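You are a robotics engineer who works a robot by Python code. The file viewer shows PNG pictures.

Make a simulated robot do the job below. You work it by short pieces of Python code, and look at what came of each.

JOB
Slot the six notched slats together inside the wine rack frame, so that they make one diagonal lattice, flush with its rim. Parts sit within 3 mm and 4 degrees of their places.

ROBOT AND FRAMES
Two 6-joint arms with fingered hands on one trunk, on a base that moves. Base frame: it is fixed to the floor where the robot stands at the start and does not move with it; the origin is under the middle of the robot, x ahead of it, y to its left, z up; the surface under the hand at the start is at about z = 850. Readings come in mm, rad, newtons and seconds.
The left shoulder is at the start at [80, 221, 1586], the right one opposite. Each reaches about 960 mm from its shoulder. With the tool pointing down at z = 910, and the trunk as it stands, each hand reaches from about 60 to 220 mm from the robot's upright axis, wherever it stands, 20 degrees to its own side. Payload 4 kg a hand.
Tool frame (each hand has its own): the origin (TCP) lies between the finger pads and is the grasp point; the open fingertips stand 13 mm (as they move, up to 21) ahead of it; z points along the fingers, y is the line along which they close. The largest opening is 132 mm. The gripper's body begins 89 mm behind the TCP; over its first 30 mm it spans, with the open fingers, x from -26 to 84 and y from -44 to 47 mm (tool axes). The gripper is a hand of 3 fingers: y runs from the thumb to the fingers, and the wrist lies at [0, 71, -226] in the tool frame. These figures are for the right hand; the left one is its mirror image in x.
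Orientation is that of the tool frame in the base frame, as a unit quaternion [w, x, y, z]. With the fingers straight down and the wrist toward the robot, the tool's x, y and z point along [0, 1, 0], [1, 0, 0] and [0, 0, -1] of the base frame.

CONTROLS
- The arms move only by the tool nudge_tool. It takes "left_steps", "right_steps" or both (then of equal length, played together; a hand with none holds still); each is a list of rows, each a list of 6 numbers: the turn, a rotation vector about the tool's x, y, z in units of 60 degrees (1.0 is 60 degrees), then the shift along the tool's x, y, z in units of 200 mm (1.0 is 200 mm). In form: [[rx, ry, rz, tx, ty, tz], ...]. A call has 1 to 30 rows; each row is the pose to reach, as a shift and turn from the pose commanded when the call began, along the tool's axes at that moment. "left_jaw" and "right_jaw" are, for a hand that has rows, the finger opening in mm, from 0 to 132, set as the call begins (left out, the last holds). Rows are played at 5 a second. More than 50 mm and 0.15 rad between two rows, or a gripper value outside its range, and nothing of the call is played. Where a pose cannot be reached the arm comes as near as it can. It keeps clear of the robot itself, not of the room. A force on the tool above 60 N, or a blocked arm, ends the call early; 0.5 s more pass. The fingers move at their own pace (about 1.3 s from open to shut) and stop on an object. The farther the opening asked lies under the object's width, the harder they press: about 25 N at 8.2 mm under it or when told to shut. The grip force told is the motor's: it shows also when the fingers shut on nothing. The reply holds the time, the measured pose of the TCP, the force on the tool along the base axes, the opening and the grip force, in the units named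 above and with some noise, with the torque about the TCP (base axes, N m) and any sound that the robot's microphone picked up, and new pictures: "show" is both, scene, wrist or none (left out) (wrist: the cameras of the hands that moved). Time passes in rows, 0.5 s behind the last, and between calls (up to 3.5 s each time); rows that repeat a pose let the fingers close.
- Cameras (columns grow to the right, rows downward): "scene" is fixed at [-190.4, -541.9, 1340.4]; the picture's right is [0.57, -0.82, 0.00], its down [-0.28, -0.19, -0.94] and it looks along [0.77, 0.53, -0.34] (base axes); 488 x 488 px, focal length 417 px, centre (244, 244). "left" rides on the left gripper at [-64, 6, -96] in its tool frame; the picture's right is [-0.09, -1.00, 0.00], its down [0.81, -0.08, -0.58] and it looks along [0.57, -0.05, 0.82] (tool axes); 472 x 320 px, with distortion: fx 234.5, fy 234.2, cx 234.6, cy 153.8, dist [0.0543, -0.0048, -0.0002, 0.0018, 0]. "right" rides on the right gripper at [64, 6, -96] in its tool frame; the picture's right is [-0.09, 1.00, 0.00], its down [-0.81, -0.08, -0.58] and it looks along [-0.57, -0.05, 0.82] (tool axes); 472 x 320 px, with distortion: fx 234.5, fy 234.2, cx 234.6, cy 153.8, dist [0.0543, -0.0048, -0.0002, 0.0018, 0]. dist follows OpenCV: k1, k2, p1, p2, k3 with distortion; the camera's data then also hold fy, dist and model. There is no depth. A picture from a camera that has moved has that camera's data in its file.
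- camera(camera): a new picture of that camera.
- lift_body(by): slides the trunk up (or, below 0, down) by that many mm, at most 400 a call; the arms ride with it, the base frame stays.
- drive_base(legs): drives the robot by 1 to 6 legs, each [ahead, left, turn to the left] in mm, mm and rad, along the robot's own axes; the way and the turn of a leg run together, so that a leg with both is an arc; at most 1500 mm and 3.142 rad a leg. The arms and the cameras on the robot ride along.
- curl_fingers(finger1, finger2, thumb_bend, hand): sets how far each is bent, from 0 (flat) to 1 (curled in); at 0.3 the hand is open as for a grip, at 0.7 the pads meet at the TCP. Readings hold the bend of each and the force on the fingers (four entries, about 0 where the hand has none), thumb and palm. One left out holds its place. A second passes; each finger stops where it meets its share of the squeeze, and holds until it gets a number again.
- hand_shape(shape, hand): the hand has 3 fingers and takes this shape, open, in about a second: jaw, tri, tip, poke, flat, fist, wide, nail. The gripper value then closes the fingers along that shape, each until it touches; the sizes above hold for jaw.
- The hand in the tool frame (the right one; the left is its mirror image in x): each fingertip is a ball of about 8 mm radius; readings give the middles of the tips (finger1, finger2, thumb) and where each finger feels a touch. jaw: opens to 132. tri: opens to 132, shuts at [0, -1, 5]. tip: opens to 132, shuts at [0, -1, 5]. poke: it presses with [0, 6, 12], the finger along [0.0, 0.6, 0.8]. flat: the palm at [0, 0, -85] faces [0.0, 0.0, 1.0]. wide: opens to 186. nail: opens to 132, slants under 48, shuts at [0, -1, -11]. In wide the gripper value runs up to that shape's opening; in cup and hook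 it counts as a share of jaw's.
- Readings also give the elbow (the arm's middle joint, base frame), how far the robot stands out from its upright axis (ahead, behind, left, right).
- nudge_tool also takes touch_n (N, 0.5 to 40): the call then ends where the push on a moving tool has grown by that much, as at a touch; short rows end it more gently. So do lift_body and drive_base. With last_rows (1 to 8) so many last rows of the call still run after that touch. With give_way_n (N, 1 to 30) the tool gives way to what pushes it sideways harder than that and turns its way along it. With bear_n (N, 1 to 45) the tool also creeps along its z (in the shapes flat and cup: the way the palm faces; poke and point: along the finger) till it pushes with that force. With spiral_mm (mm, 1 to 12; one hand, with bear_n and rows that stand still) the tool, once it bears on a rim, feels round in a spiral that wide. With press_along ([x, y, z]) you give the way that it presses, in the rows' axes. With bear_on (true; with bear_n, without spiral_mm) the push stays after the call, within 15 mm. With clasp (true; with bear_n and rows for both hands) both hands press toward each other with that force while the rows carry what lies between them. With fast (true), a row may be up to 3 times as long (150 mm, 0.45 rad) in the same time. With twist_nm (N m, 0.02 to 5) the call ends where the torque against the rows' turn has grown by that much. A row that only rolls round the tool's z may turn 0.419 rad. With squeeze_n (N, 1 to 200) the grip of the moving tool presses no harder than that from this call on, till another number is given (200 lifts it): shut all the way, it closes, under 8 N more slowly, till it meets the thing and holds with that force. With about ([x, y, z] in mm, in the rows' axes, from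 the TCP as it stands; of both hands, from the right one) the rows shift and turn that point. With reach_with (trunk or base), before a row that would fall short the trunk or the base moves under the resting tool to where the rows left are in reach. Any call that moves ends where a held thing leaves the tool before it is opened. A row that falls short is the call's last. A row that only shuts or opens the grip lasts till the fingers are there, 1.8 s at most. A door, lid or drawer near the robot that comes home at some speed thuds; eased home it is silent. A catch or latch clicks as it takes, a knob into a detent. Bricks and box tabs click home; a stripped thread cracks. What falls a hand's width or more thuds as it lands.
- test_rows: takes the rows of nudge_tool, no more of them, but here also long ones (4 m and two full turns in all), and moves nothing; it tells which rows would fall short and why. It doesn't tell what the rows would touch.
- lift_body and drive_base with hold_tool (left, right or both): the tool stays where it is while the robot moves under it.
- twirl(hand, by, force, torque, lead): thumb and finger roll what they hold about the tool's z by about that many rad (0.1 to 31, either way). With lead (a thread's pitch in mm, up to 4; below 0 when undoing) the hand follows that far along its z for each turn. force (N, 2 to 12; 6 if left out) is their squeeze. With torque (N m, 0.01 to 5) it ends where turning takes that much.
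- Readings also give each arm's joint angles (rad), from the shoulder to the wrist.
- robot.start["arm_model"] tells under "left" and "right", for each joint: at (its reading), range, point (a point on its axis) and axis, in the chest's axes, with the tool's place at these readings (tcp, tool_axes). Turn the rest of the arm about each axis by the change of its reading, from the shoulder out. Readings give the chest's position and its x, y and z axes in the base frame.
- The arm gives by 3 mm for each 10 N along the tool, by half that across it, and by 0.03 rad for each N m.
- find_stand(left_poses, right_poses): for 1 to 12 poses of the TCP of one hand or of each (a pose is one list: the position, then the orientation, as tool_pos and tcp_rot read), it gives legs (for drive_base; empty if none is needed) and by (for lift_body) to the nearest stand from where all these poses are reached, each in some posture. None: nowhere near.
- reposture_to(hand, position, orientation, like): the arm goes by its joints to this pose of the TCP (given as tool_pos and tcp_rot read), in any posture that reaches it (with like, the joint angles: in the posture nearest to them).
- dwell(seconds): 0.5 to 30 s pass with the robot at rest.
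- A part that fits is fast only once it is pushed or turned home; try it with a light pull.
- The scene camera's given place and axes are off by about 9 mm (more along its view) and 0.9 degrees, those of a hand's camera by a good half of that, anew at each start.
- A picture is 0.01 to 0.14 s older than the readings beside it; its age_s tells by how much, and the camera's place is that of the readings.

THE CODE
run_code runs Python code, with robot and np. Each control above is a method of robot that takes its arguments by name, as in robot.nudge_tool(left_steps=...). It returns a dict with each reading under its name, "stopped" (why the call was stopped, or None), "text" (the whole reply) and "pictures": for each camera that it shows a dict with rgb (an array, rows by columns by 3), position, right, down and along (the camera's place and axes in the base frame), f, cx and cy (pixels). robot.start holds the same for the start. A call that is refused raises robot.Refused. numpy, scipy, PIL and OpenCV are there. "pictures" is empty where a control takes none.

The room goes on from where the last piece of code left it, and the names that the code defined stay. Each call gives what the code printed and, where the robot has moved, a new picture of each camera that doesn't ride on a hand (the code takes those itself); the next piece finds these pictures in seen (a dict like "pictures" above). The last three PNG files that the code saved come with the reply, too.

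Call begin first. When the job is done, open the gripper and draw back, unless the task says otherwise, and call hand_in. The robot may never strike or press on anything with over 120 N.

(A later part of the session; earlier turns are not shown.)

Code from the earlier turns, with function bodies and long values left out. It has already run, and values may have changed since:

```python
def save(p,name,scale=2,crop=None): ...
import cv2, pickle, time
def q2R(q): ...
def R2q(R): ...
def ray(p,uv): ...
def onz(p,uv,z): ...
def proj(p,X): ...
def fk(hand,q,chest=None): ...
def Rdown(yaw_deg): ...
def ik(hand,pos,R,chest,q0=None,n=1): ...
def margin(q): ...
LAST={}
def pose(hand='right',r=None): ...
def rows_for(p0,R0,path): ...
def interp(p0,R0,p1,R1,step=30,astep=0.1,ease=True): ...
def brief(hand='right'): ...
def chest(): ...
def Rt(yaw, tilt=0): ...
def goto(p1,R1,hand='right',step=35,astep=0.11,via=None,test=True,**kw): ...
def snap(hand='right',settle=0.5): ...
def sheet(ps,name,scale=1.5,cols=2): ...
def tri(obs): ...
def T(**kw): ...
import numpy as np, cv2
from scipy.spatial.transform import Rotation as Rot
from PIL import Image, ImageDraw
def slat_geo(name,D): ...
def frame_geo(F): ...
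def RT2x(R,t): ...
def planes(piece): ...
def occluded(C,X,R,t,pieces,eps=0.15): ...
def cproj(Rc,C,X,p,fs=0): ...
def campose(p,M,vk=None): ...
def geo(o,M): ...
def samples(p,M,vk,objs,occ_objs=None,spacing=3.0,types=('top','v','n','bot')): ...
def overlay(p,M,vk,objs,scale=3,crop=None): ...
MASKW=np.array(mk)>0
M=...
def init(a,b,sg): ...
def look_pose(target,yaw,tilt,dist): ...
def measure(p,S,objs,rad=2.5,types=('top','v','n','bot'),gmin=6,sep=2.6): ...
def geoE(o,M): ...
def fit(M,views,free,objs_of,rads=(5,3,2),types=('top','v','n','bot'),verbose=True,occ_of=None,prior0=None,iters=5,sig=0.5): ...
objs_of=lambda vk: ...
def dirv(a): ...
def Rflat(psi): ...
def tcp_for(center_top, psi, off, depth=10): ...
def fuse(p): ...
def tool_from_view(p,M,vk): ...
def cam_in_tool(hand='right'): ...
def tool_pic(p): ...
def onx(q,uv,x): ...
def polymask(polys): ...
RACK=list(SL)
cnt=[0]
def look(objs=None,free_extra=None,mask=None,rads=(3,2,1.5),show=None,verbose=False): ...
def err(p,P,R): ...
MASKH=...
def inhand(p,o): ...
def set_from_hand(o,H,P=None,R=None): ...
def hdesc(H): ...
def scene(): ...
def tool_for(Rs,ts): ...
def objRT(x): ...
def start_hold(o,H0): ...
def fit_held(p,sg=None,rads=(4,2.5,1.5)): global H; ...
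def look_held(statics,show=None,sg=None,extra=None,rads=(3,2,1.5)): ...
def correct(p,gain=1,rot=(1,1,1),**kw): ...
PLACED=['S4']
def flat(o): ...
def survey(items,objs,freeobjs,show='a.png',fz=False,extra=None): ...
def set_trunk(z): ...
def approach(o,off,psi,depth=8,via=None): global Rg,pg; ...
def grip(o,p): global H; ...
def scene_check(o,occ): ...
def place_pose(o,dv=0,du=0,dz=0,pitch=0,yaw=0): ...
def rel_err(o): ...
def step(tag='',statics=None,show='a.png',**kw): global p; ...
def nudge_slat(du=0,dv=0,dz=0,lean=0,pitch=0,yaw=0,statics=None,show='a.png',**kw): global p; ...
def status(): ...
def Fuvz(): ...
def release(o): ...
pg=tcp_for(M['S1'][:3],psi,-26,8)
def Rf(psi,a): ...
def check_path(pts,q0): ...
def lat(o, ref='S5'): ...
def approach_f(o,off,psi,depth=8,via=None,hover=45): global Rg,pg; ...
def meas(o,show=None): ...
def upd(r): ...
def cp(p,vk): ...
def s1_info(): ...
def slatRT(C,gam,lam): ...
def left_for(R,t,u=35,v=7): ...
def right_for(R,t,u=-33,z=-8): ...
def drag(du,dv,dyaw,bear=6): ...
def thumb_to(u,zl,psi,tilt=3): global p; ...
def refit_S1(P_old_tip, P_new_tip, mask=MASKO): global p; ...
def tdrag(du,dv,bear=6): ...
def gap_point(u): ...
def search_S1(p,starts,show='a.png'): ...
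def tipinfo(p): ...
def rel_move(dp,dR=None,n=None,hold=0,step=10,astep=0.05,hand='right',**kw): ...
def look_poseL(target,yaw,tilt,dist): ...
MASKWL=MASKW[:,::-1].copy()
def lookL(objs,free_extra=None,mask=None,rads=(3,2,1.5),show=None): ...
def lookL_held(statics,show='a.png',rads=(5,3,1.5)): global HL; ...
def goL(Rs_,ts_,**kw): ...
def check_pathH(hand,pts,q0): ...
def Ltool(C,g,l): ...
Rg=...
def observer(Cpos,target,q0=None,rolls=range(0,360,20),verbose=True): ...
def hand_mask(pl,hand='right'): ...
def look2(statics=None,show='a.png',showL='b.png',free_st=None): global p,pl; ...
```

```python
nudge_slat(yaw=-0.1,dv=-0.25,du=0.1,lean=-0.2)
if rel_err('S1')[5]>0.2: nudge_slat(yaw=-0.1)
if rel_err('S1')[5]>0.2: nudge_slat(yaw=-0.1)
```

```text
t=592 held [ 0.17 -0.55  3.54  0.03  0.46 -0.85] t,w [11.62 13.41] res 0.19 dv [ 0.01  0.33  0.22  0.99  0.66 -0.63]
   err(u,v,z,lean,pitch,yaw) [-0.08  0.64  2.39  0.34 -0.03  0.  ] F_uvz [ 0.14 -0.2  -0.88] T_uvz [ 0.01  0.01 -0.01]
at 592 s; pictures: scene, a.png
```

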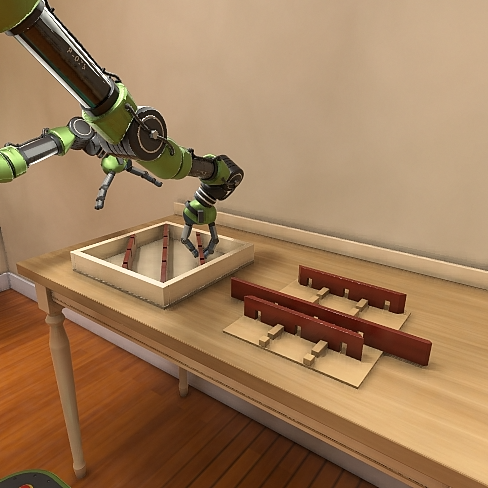

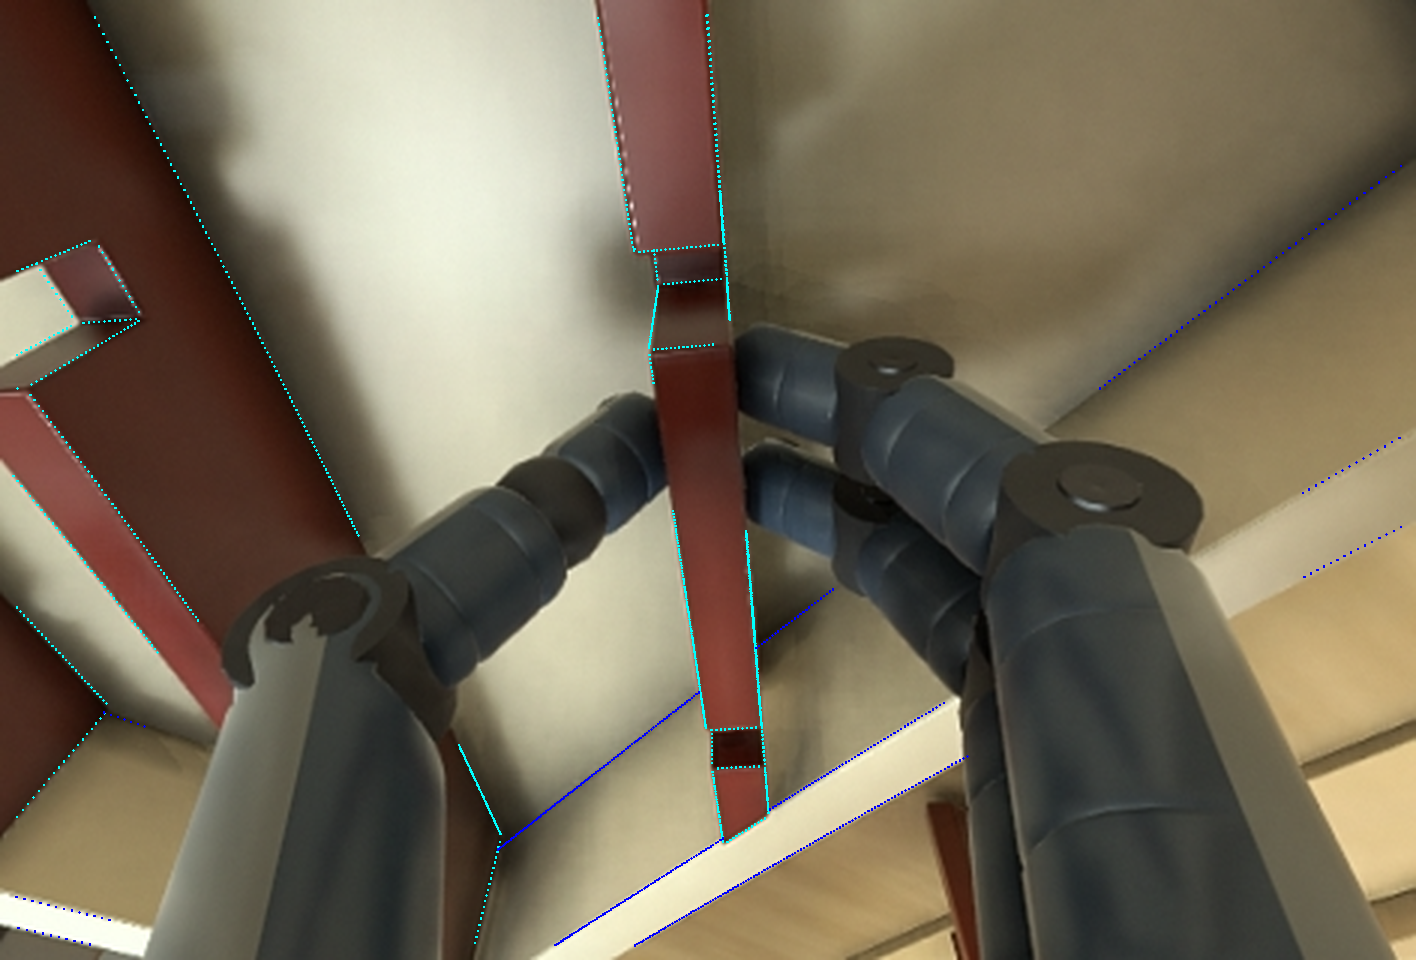

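```python
for i in range(5):
    nudge_slat(dz=-0.8)
    if Fuvz()[2]>-0.1: break
r=upd(robot.nudge_tool(right_steps=[[0]*6]*4,right_jaw=24)); brief()
PLACED.append('S1'); flat('S1')
p=meas('S1',show='a.png')
pl=fuse(snap('left',settle=0)); pl['mask']=MASKWL|hand_mask(pl); cnt[0]+=1; vk='k%d'%cnt[0]; pl['vk']=vk
MM=dict(M); MM['S1']=M['S1'].copy()
fit(MM,{vk:pl},{'v_'+vk:[.6,.6,.6,1.5,1.5,1.5],'S1':[2,2,0,1,0,0]},lambda k:['F']+PLACED,rads=(3,2,1.5),verbose=False)
Rs,ts=place_pose('S1'); print('left view',Rs.T@(MM['S1'][:3]-ts),MM['S1'][3]-43.57)
```

```text
t=593 held [ 0.17 -0.55  3.54  0.14  0.41 -0.67] t,w [11.61 13.42] res 0.18 dv [ 0.16  0.3   0.1   1.03  0.51 -0.4 ]
   err(u,v,z,lean,pitch,yaw) [-0.48  0.6   2.01  0.34 -0.24 -0.17] F_uvz [ 0.15  0.11 -0.89] T_uvz [-0.04  0.02  0.01]
t=594 held [ 0.14 -0.61  3.54  0.1   0.47 -0.59] t,w [11.61 13.37] res 0.18 dv [ 0.81 -0.11 -0.53  0.55 -0.64 -0.51]
   err(u,v,z,lean,pitch,yaw) [-0.07  0.78  1.52  0.36 -0.31 -0.14] F_uvz [ 0.13  0.06 -0.45] T_uvz [ 0.01 -0.01 -0.03]
t=595 held [ 0.06 -0.86  3.51  0.07  0.71 -0.76] t,w [11.65 13.36] res 0.16 dv [ 1.12 -0.01 -1.1   0.77 -0.6  -0.24]
   err(u,v,z,lean,pitch,yaw) [-0.45  1.6   1.08  0.6  -0.15 -0.09] F_uvz [ 0.75 -0.5   2.71] T_uvz [-0.04  0.01 -0.  ]
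right pos [663.8 194.5 897.8] F [-0.4, -0.5, 0.0] T [0.02, 0.0, 0.02] open 23.6 gf 0.0 q [-0.049, 0.689, 0.0, 0.609, 0.525, -1.758, 0.831] stopped None
single view S1 [-1.01  1.78 -0.08  0.05 -0.06 -0.08] dv [ 0.71 -0.3  -1.08  0.9  -0.66 -0.79]
left view [-0.66  2.27 -0.08] -0.14428514974866857
at 598 s; pictures: scene, a.png
```

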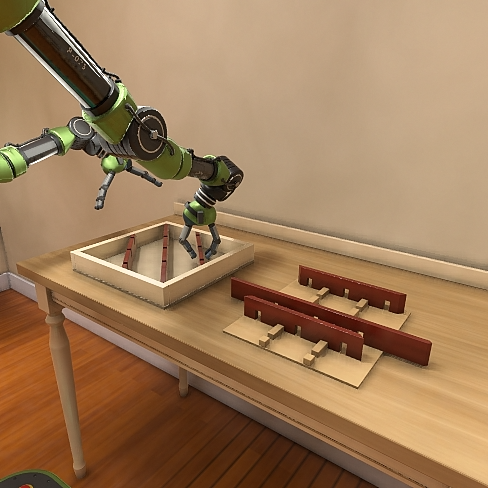

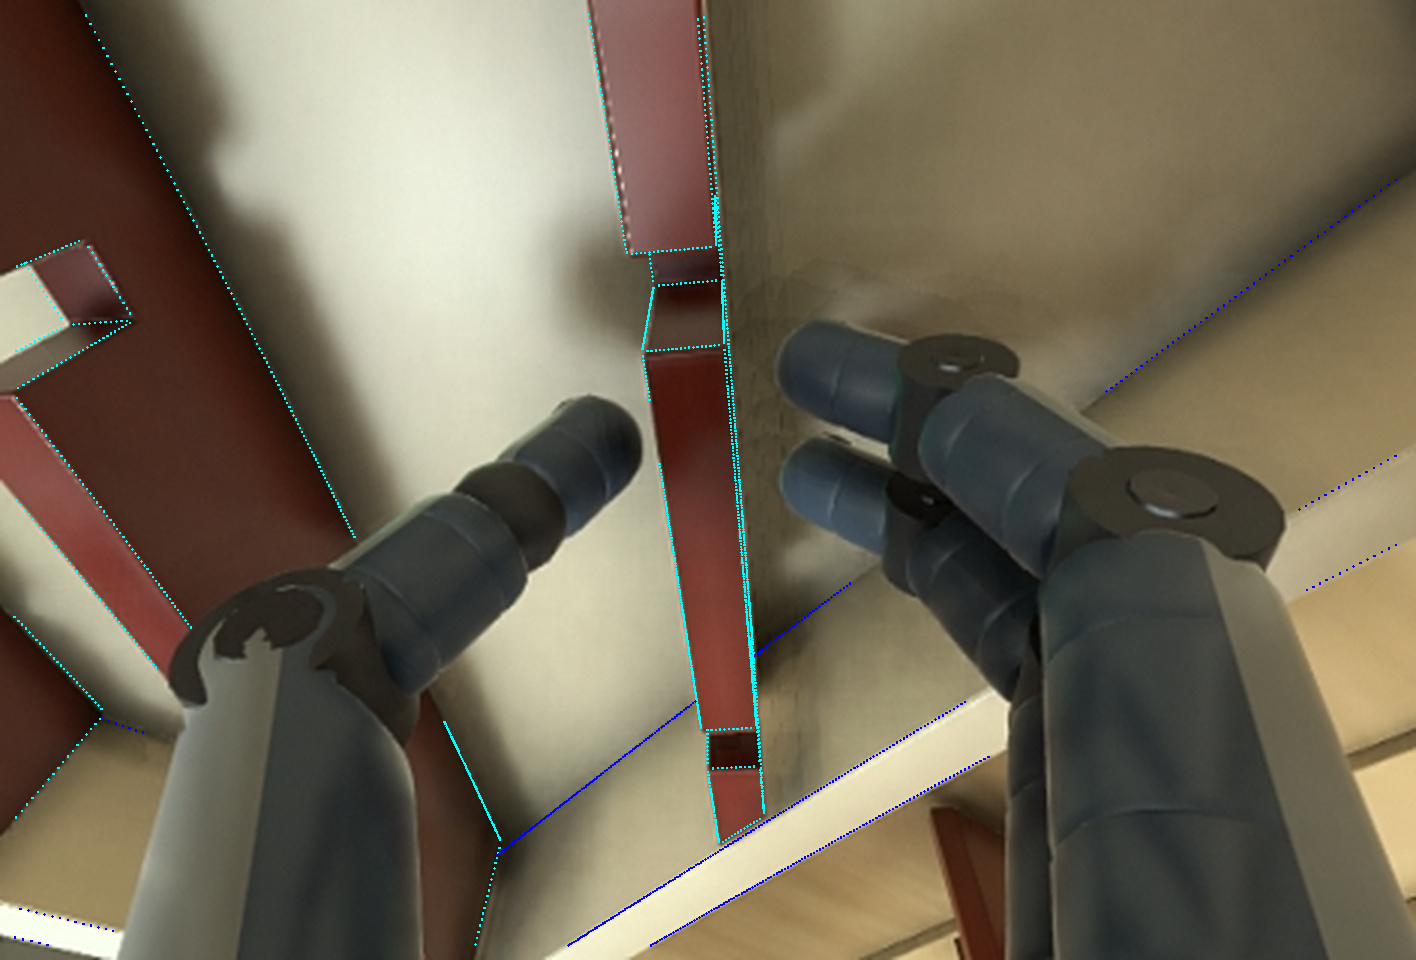

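```python
def leftmeas(o,show=None,free=[2,2,0,1,0,0]):
    pl=fuse(snap('left',settle=0)); pl['mask']=MASKWL|hand_mask(pl); cnt[0]+=1; vk='k%d'%cnt[0]; pl['vk']=vk
    MM=dict(M); MM[o]=M[o].copy(); objs=['F']+[a for a in PLACED if a!=o]+[o]
    fit(MM,{vk:pl},{'v_'+vk:[.6,.6,.6,1.5,1.5,1.5],o:free},lambda k:objs,rads=(3,2,1.5),verbose=False)
    old=M[o]; M[o]=MM[o]; e=rel_err(o); M[o]=old; print('left view',o,e)
    if show: Image.fromarray(overlay(pl,MM,vk,objs,3)).save(show)
    return e
Rs,_=place_pose('S1')
print(hdesc(inhand(p,'S1')))
print(ik('right',pose()[0]-[0,0,22],pose()[1],chest(),q0=LAST['right_joint angles']))
r=upd(robot.lift_body(by=-22,touch_n=1.5)); brief(); brief('left')
p=meas('S1',show='a.png'); print(hdesc(inhand(p,'S1')),p['P']); leftmeas('S1','b.png')
```

```text
[30.42 -1.39 -8.74  0.14 -0.84  0.08]
(np.float64(1.6772846460678572), array([-0.05,  0.85,  0.  ,  0.21,  0.52, -1.55,  0.72]))
right pos [664.7 194.6 876.2] F [0.6, 1.3, -0.3] T [0.02, 0.01, 0.0] open 23.6 gf 0.0 q [-0.049, 0.691, 0.0, 0.607, 0.525, -1.759, 0.831] stopped None
left pos [653.7 453.  996.1] F [-0.3, 0.7, 0.0] T [-0.02, 0.02, -0.02] open 184.5 gf 0.1 q [0.019, 0.185, 0.0, 1.656, 0.583, -1.068, 2.901] stopped None
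single view S1 [-1.4   1.64 -0.09  0.05 -0.06 -0.07] dv [-0.21 -0.04 -0.07  0.41  0.23  0.02]
[ 30.41  -1.83 -30.85   0.2   -0.77   0.08] [664.81 194.32 875.  ]
left view S1 [-0.61  2.11 -0.08  0.05 -0.06 -0.1 ]
at 600 s; pictures: scene, a.png, b.png
```

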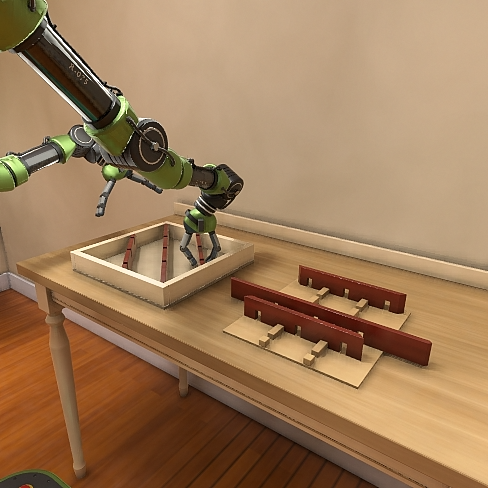

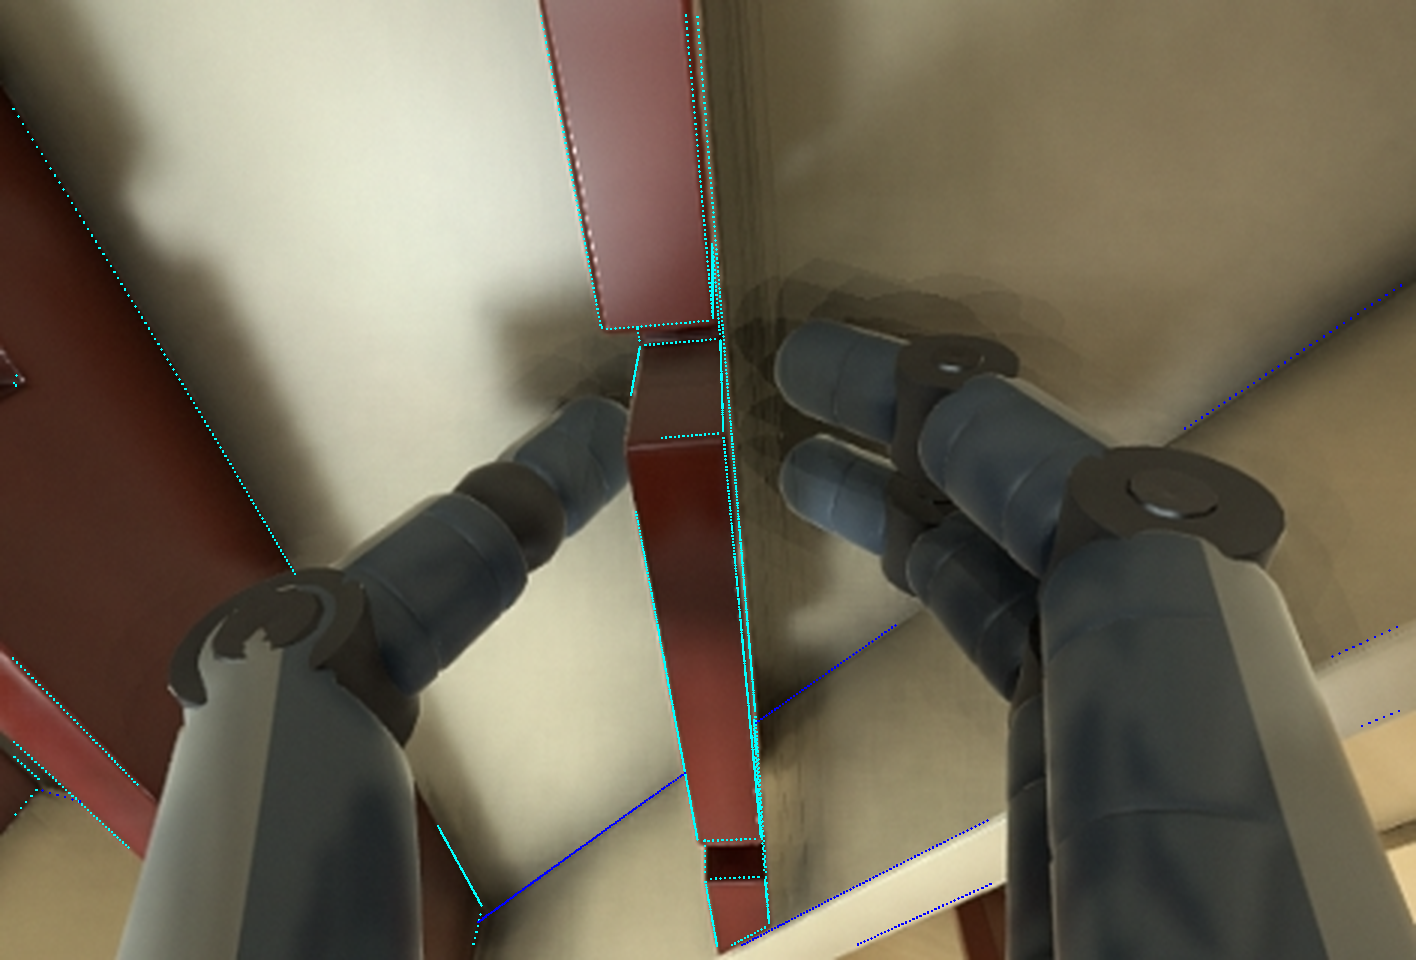

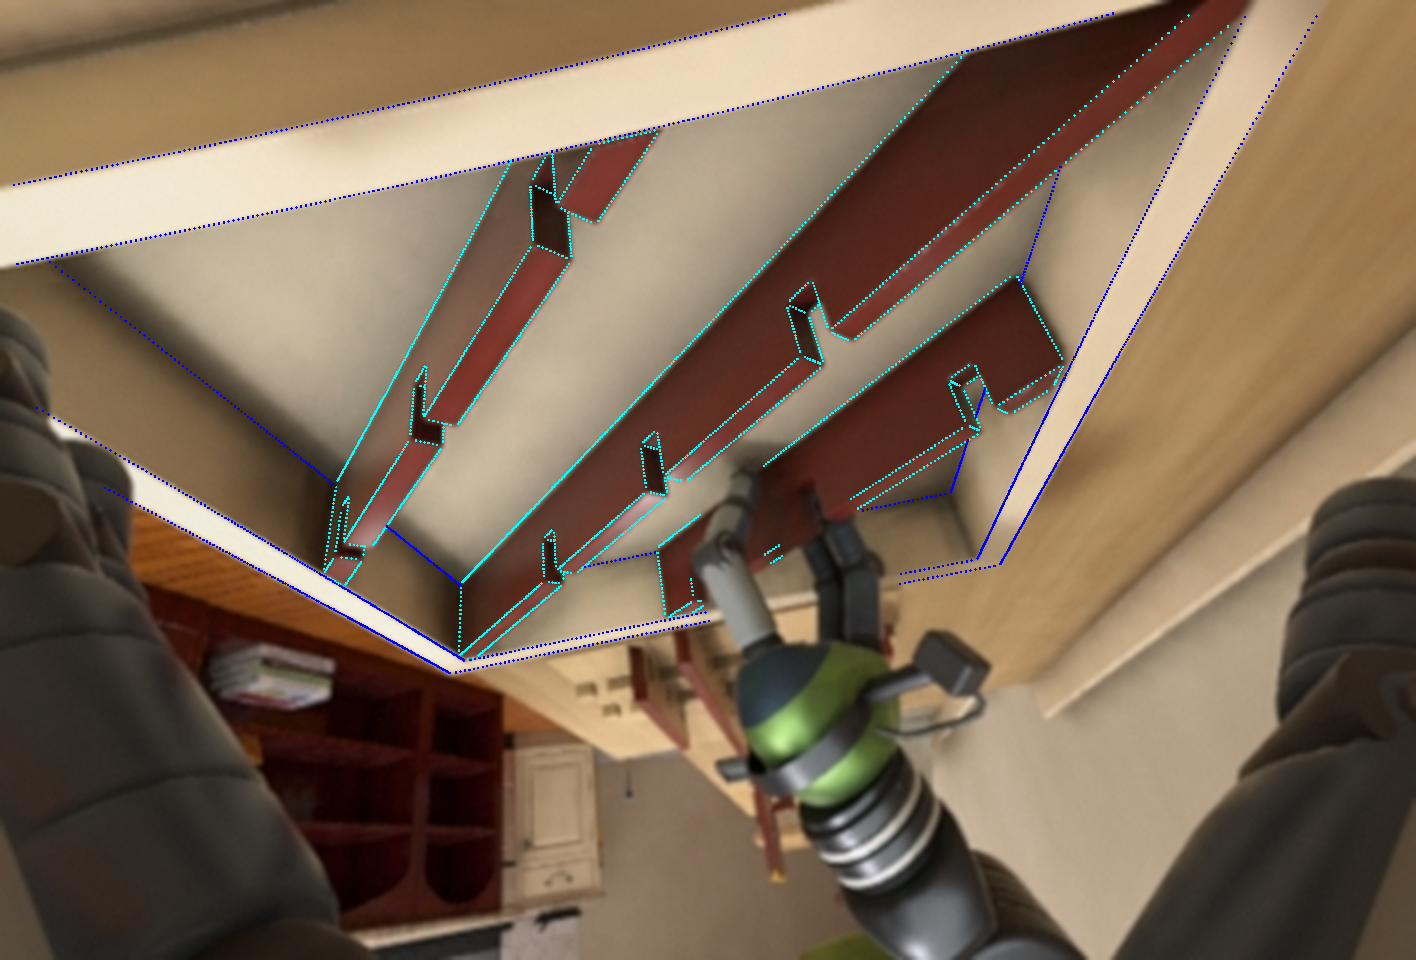

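```python
r=upd(robot.nudge_tool(right_steps=[[0]*6]*5,right_jaw=6.5)); brief(); print(LAST['right_finger forces'])
def meas2(o,show='a.png'):
    global p
    p=look(objs=['F']+PLACED,free_extra={o:[2,2,0,1,1.5,0]},mask=MASKH,show=show); print('right view',o,rel_err(o)); 
    return leftmeas(o,free=[2,2,0,1,1.5,0])
meas2('S1')
```

```text
right pos [665.4 193.  875.5] F [-0.7, 0.4, 0.0] T [0.0, -0.04, 0.05] open 11.6 gf 15.1 q [-0.049, 0.693, 0.0, 0.604, 0.524, -1.756, 0.829] stopped None
[6.0, 6.4, 0.0, 0.0, 13.0, 0.0]
right view S1 [-1.3  -1.78 -0.09 -0.57 -0.06 -0.43]
left view S1 [-0.78 -1.46 -0.09 -0.47 -0.06 -0.41]
at 602 s; pictures: scene, a.png
```

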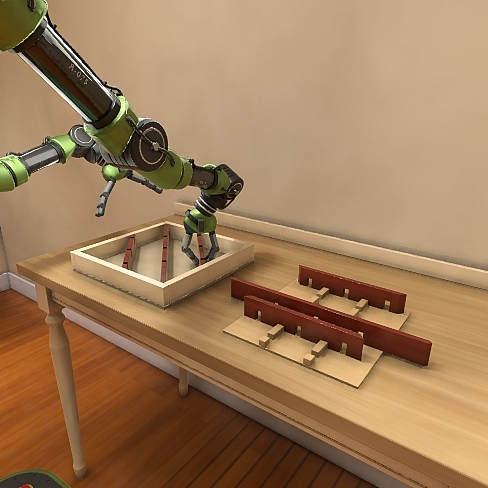

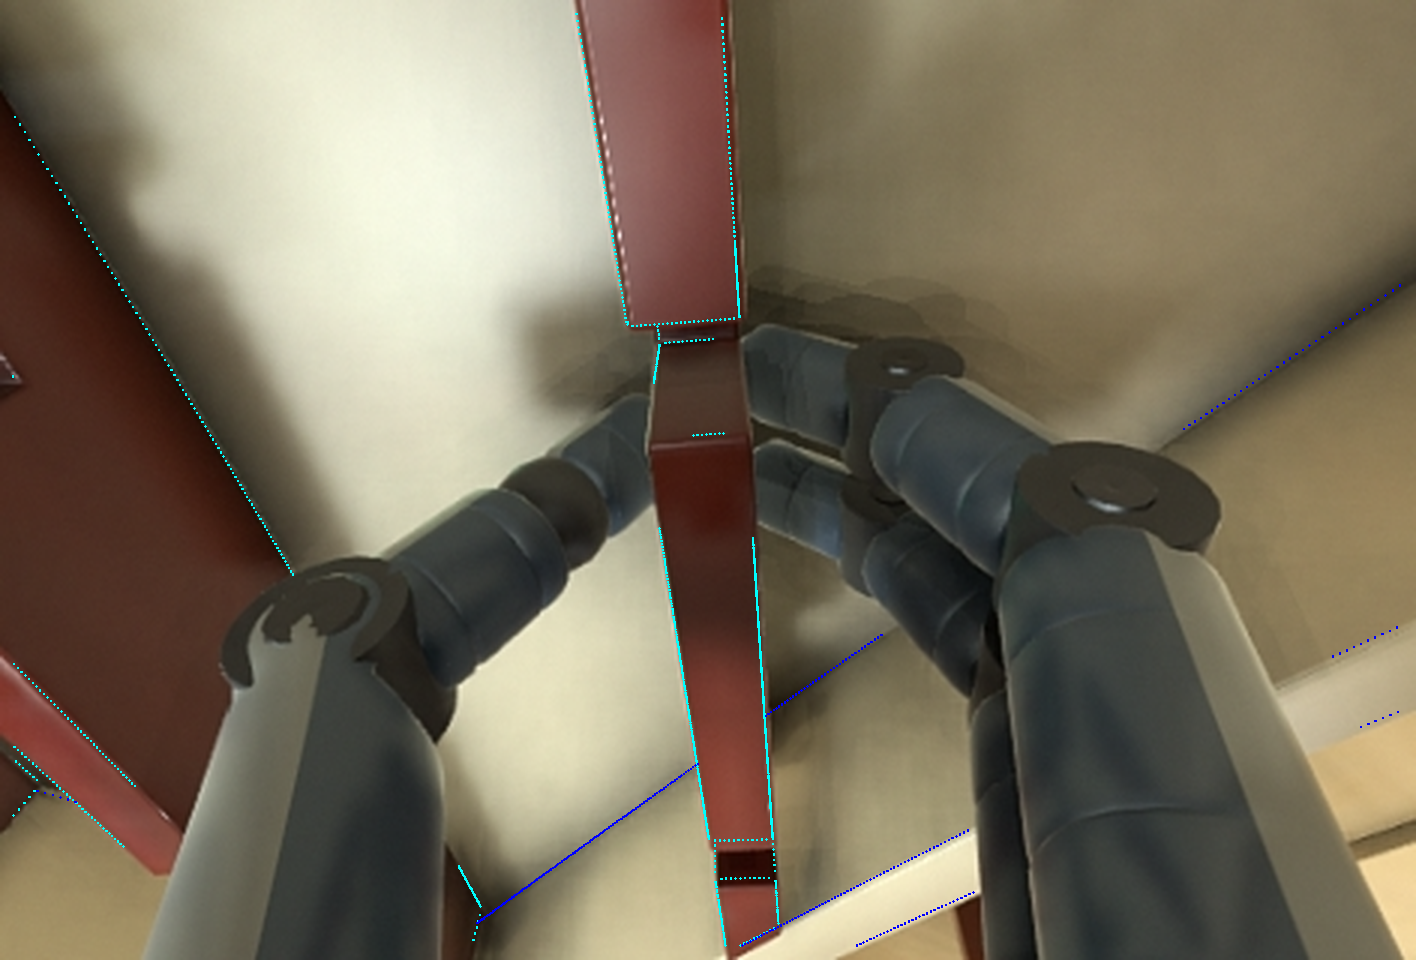

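```python
def slide(o,du=0,dv=0,dz=0,yaw=0,lean=0,pitch=0):
    Rs,_=place_pose(o); r=rel_move(Rs@np.array([du,dv,dz]),Rot.from_rotvec(Rs@np.radians([lean,pitch,yaw])).as_matrix(),n=2,hold=2)
    print('F',Rs.T@np.array(LAST['right_mean force']),end=' '); return meas2(o)
e=slide('S1',du=0.4,dv=1.0,yaw=0.1)
e=slide('S1',du=0.2,dv=0.5,yaw=0.05)
```

```text
F [-0.36 -0.13 -0.62] right view S1 [-1.76  1.03 -0.07  1.27 -0.07 -0.73]
left view S1 [-0.48  0.33 -0.09  0.15 -0.06 -0.58]
F [ 0.22 -0.04  0.21] right view S1 [-1.93  1.29 -0.07  1.39 -0.07 -0.31]
left view S1 [ 0.19  0.85 -0.08  0.53 -0.06 -0.3 ]
at 605 s; pictures: scene, a.png
```

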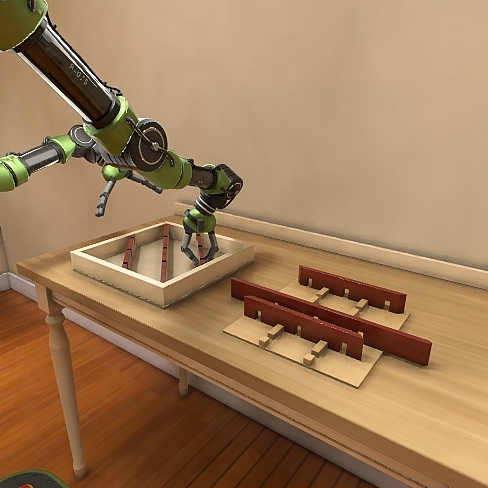

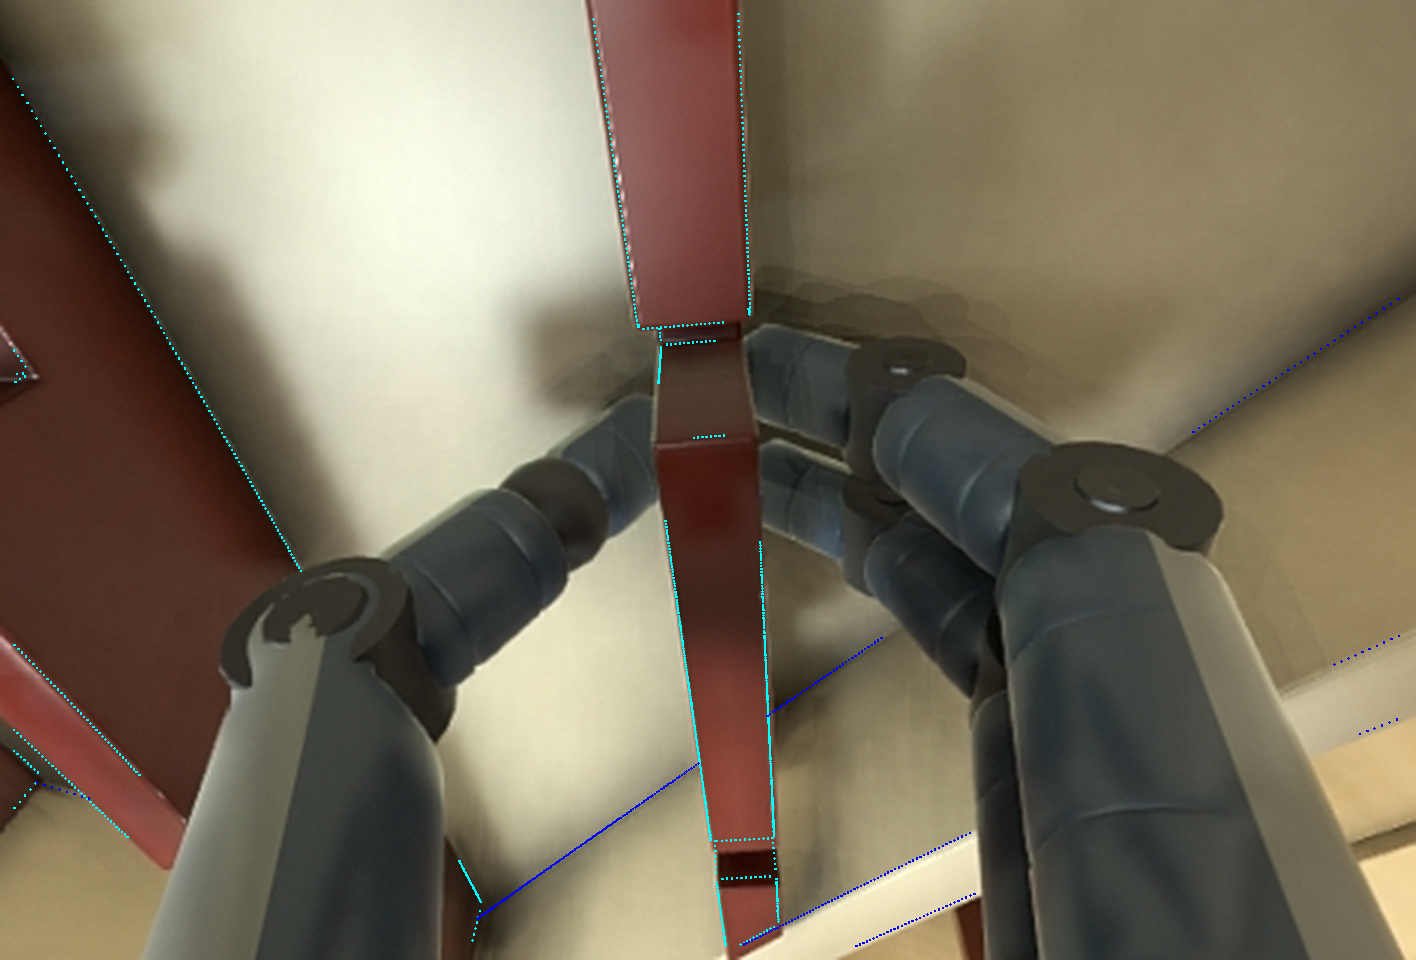

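```python
leftmeas('S1',free=[2,2,1,1,1.5,1])
e=slide('S1',dv=0.15,yaw=0.17,dz=-0.3)
leftmeas('S1',free=[2,2,1,1,1.5,1])
r=upd(robot.nudge_tool(right_steps=[[0]*6]*4,right_jaw=24)); brief(); flat('S1')
p=meas('S1',show='a.png'); leftmeas('S1')
```

```text
left view S1 [-0.52  0.3   0.45  0.44  0.53 -0.43]
F [0.2  0.21 0.06] right view S1 [-2.39  1.84 -0.07  1.61 -0.06 -0.01]
left view S1 [ 0.6   0.98 -0.08  0.66 -0.06 -0.19]
left view S1 [ 0.19  0.7   0.22  0.57  0.28 -0.29]
right pos [664.6 195.9 874.2] F [0.7, 0.3, -0.4] T [0.02, -0.04, -0.02] open 25.4 gf 0.1 q [-0.052, 0.693, 0.0, 0.602, 0.522, -1.759, 0.826] stopped None
single view S1 [-1.77  1.44 -0.09  0.05 -0.06 -0.01] dv [-0.15 -0.67 -0.26 -0.24 -0.09  0.05]
left view S1 [ 0.82  2.29 -0.08  0.05 -0.06  0.09]
at 609 s; pictures: scene, a.png
```

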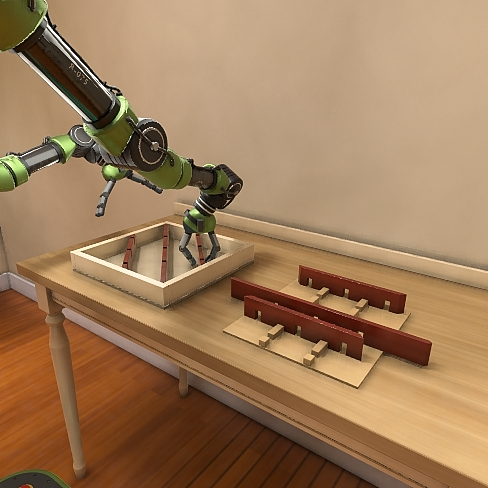

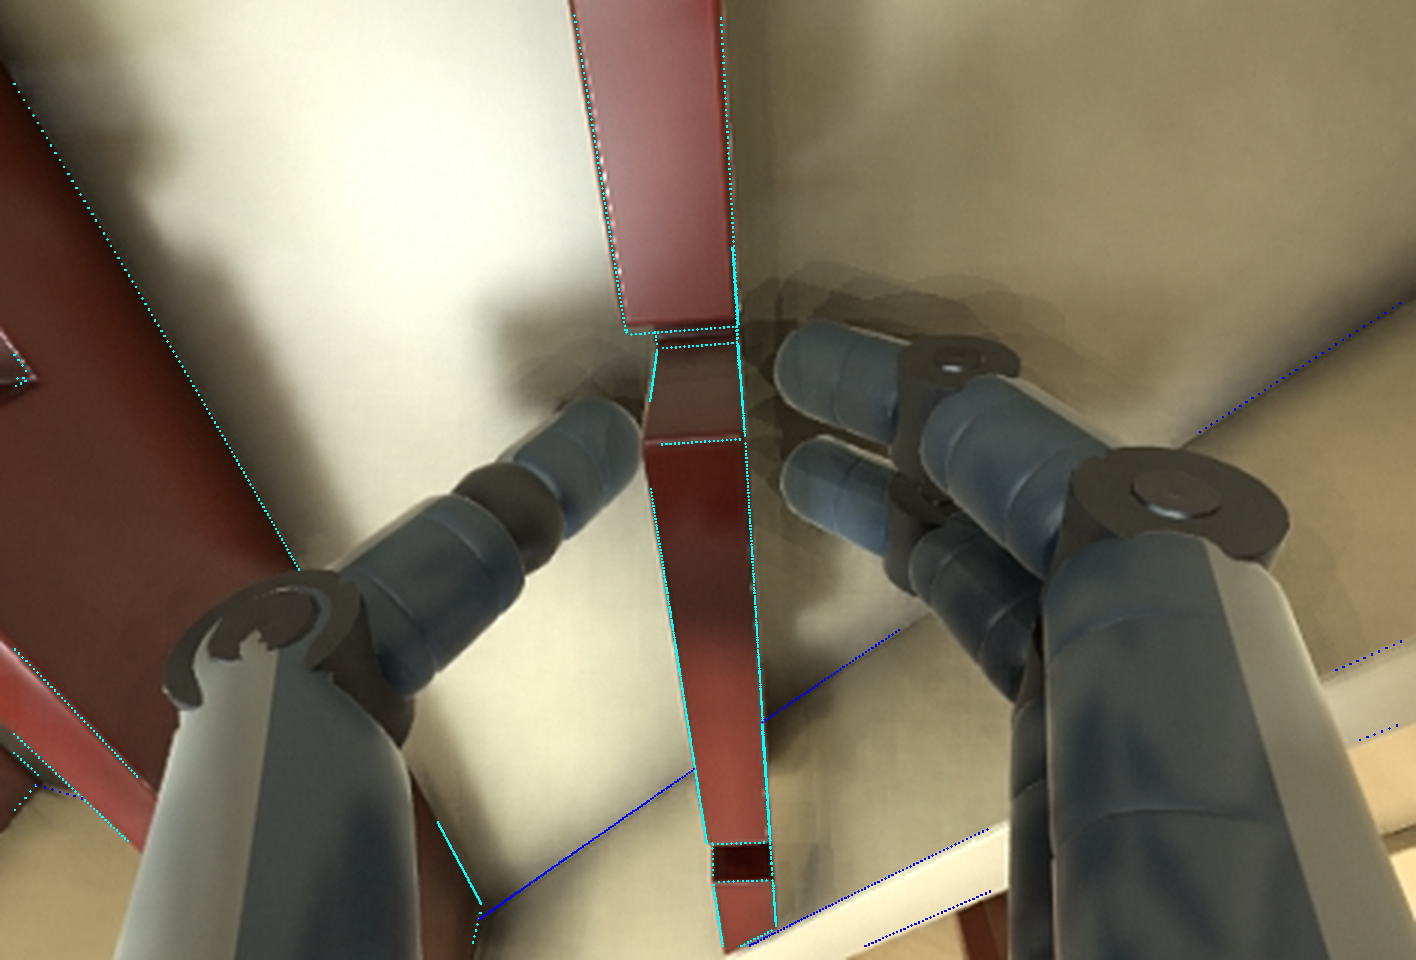

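```python
r=upd(robot.lift_body(by=75,touch_n=2)); brief(); print(chest())
rel_move([0,0,40],step=10)
PL_,RL_=pose('left'); goto(PL_+[-40,170,50],RL_,hand='left',step=20)
goto((650,230,1030),Rt(290,15),step=15,astep=0.06); upd(robot.hand_shape(shape='wide',hand='right'))
M['S1'][:3]=place_pose('S1',du=0,dv=1.5)[1]
def survey(items,objs,freeobjs,show='a.png',fz=False,extra=None,keep=None):
    vs=dict(keep or {}); new={}
    for tg,yaw,tilt,dist in items:
        pos,R=look_pose(tg,yaw,tilt,dist); assert pos[2]>960,pos
        try: goto(pos,R,step=20,astep=0.07)
        except RuntimeError: continue
        p=fuse(snap()); p['mask']=MASKW; cnt[0]+=1; vs['k%d'%cnt[0]]=p; new['k%d'%cnt[0]]=p
    fr={'v_'+k:[.45,.45,.45,1.1,1.1,1.1] for k in vs}
    for o in freeobjs: fr[o]=[2,2,2,1,1,0.5] if fz else [2,2,0,1,0,0]
    fr.update(extra or {})
    SD,det=fit(M,vs,fr,lambda k:objs,rads=(3,2,1.5),types=('top','v','n'))
    for o in freeobjs: print(o,rel_err(o),'in S5 axes',lat(o))
    sheet([overlay(p,M,k,objs,2) for k,p in new.items()],show,1)
    return vs
vs=survey([((660,250,906),270,25,210),((670,235,906),225,28,200),((620,290,906),225,30,290),((580,330,906),230,28,200)],['F']+PLACED,PLACED)
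```

```text
right pos [664.4 194.8 950. ] F [0.5, -0.2, 0.3] T [-0.05, 0.03, 0.0] open 25.4 gf 0.1 q [-0.052, 0.688, 0.0, 0.621, 0.524, -1.77, 0.831] stopped None
[  44.3  332.8 1569.6]
rad 3 n 3508 med|e| 0.193 out 0.04
rad 2 n 3578 med|e| 0.19 out 0.03
rad 1.5 n 3578 med|e| 0.188 out 0.02
S4 [-0.38 -0.97  0.09 -0.05  0.06 -0.08] in S5 axes [-0.38 -0.97 -0.08]
S5 [-0.23 -0.97  0.   -0.05  0.06 -0.02] in S5 axes [-0.23 -0.97 -0.02]
S1 [ 0.01  1.66  0.    0.05 -0.06  0.06] in S5 axes [-0.01 -1.66  0.06]
at 634 s; pictures: scene, a.png
```

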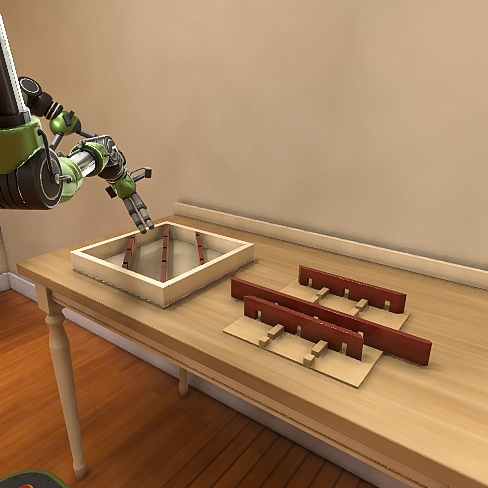

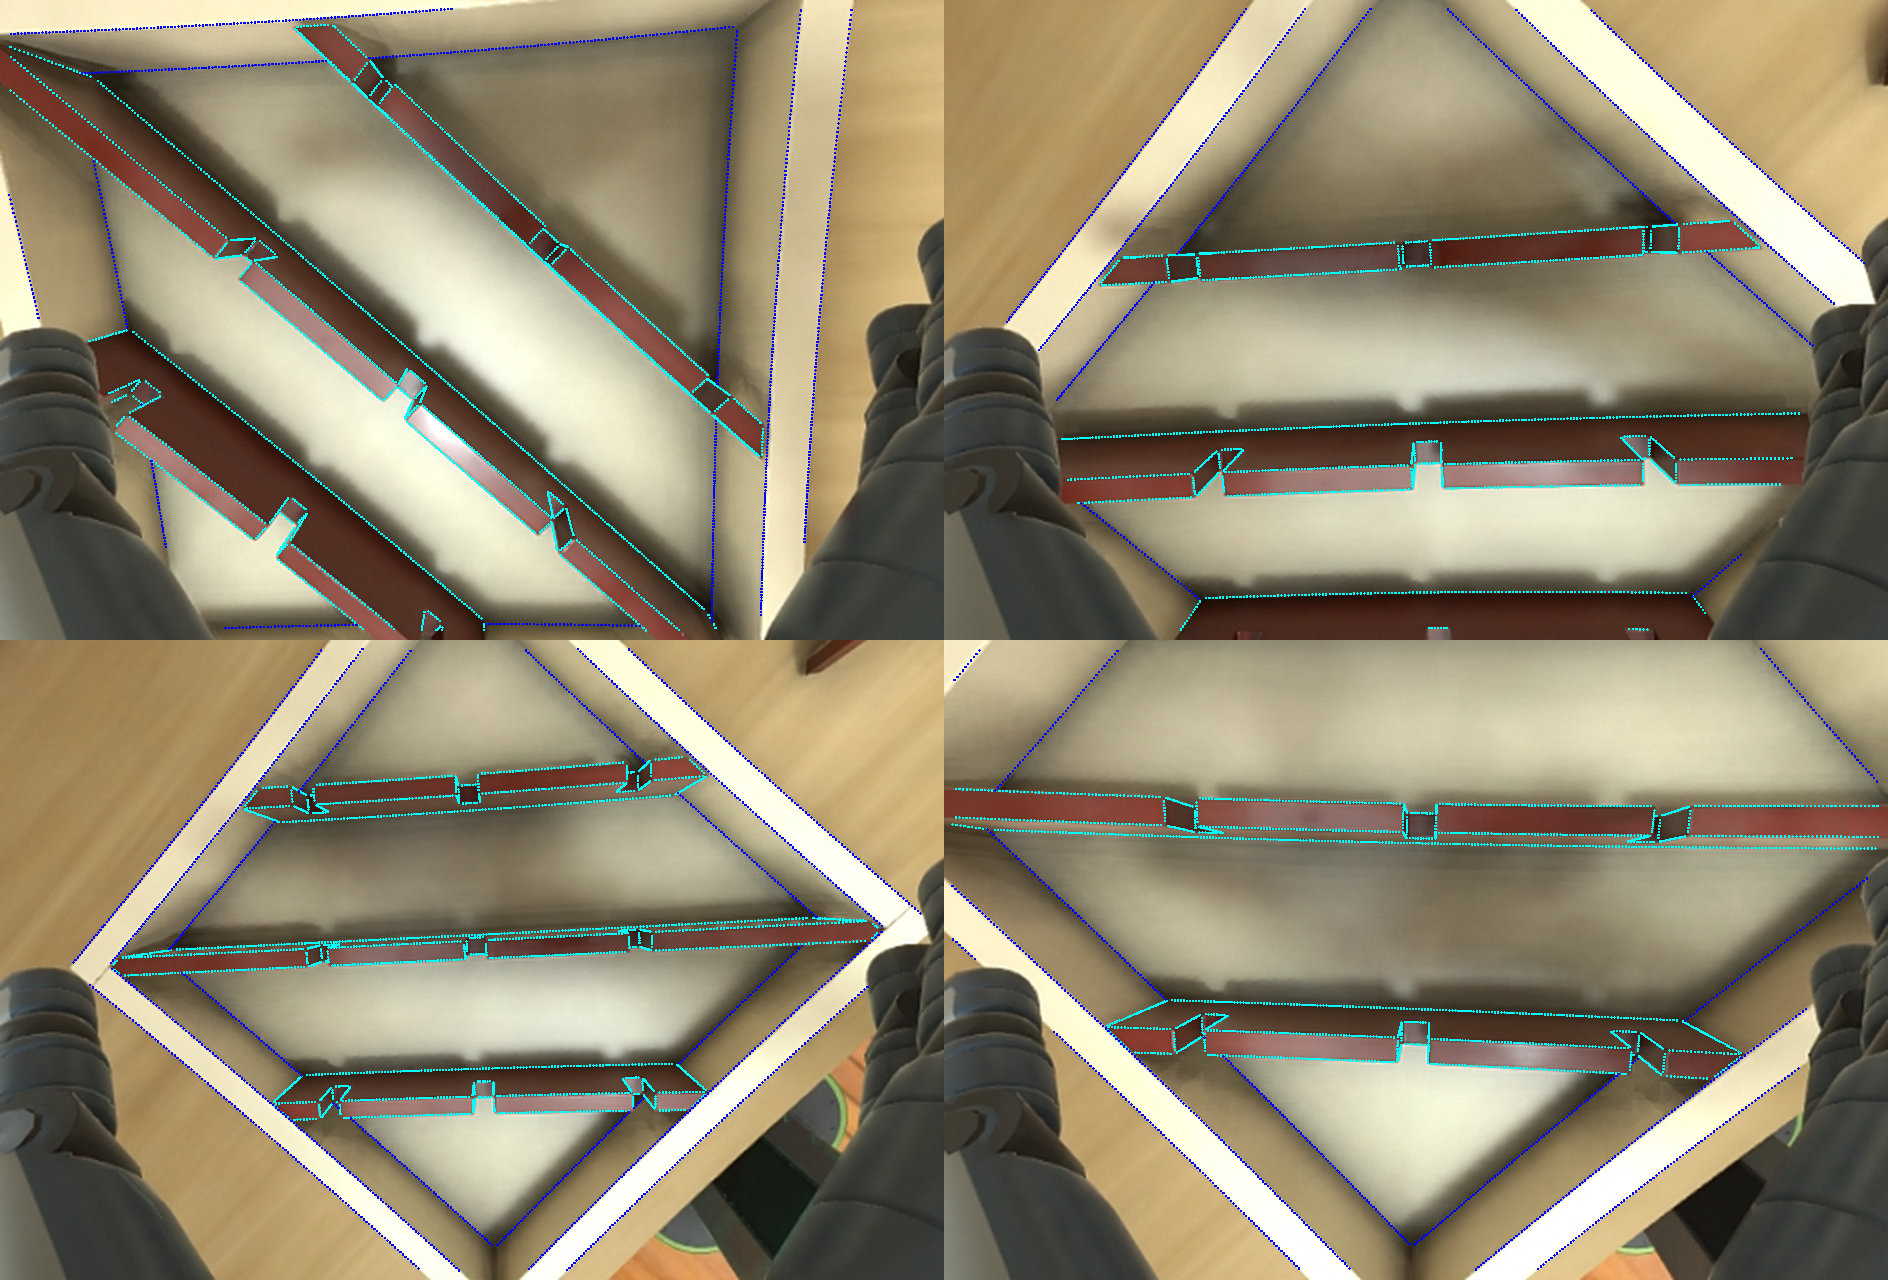

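```python
pickle.dump(M,open('M.pkl','wb')); VS4=dict(vs)
goto((590,120,1080),Rt(205,10),step=25,astep=0.08)
upd(robot.hand_shape(shape='jaw',hand='right')); upd(robot.nudge_tool(right_steps=[[0]*6]*5,right_jaw=23))
goto((570,-170,1060),Rt(180,0),step=25,astep=0.08); set_trunk(1510); brief(); brief('left')
def approach(o,off,psi,depth=8,others=None):
    global pg,Rg
    pg=tcp_for(M[o][:3],psi,off,depth)-dirv(psi)*0.3; Rg=Rdown(psi)
    goto(pg+[0,0,75],Rg,step=15,astep=0.06)
    for dz,g in ((45,1),(24,1),(0,1),(0,0.5)):
        p=look(free_extra={o:[.7,.7,0,.2,0,0]}); pg=tcp_for(M[o][:3],psi,off,depth)-dirv(psi)*0.3
        e,a=err(p,pg+[0,0,dz],Rg); print('err',e,a*1000,'dv',M['v_'+p['vk']],M[o][:4])
        r=rel_move(e*g,Rot.from_rotvec(a*0.5).as_matrix(),touch_n=3)
        if r['stopped']: print(r['stopped']); break
    p=look(show='b.png'); e,a=err(p,pg,Rg); print('err',e,a*1000,M[o]); brief()
    return p
print(RACK,M['S3'])
p=approach('S3',-30,M['S3'][3]+90)
```

```text
right pos [ 570.3 -170.6 1002. ] F [0.3, 0.7, 0.3] T [0.02, -0.02, -0.03] open 22.3 gf 0.0 q [0.644, 0.257, 0.0, 1.628, 0.407, -1.314, 2.512] stopped None
left pos [ 613.5  622.9 1062.3] F [-1.1, 0.1, 0.5] T [0.01, 0.03, 0.03] open 184.5 gf 0.1 q [0.414, 0.209, 0.0, 1.778, 0.787, -1.417, 2.691] stopped None
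['S2', 'S3', 'S6'] [ 565.84 -210.05  905.11   88.53   -0.17   -0.03]
err [  0.55   0.09 -28.85] [-3.44 -1.01 -3.57] dv [-0.03  0.5  -0.15  0.8   0.62  0.34] [ 565.86 -210.04  905.11   88.74]
err [ -0.12   0.29 -21.29] [-2.49  0.41 -3.57] dv [-0.25 -1.03  0.25 -0.83 -0.05  0.5 ] [ 565.7  -210.16  905.11   88.68]
err [  0.41  -0.23 -24.49] [-2.37  0.33 -3.  ] dv [ 0.08 -0.74  1.16 -0.15 -0.21  0.15] [ 565.69 -210.35  905.11   88.7 ]
err [ 0.2  -0.32  0.45] [0.39 0.55 4.32] dv [-0.39 -0.73  0.35 -1.04  0.25  0.55] [ 565.46 -210.35  905.11   88.5 ]
err [ 0.16 -0.4   0.43] [0.42 0.52 4.49] [ 565.46 -210.35  905.11   88.5    -0.17   -0.03]
right pos [ 567.1 -179.1  896.1] F [0.3, 0.1, -0.2] T [-0.04, 0.02, 0.01] open 22.3 gf 0.0 q [0.661, 0.25, 0.0, 1.332, 0.459, -1.031, 2.384] stopped None
at 654 s; pictures: scene, b.png
```

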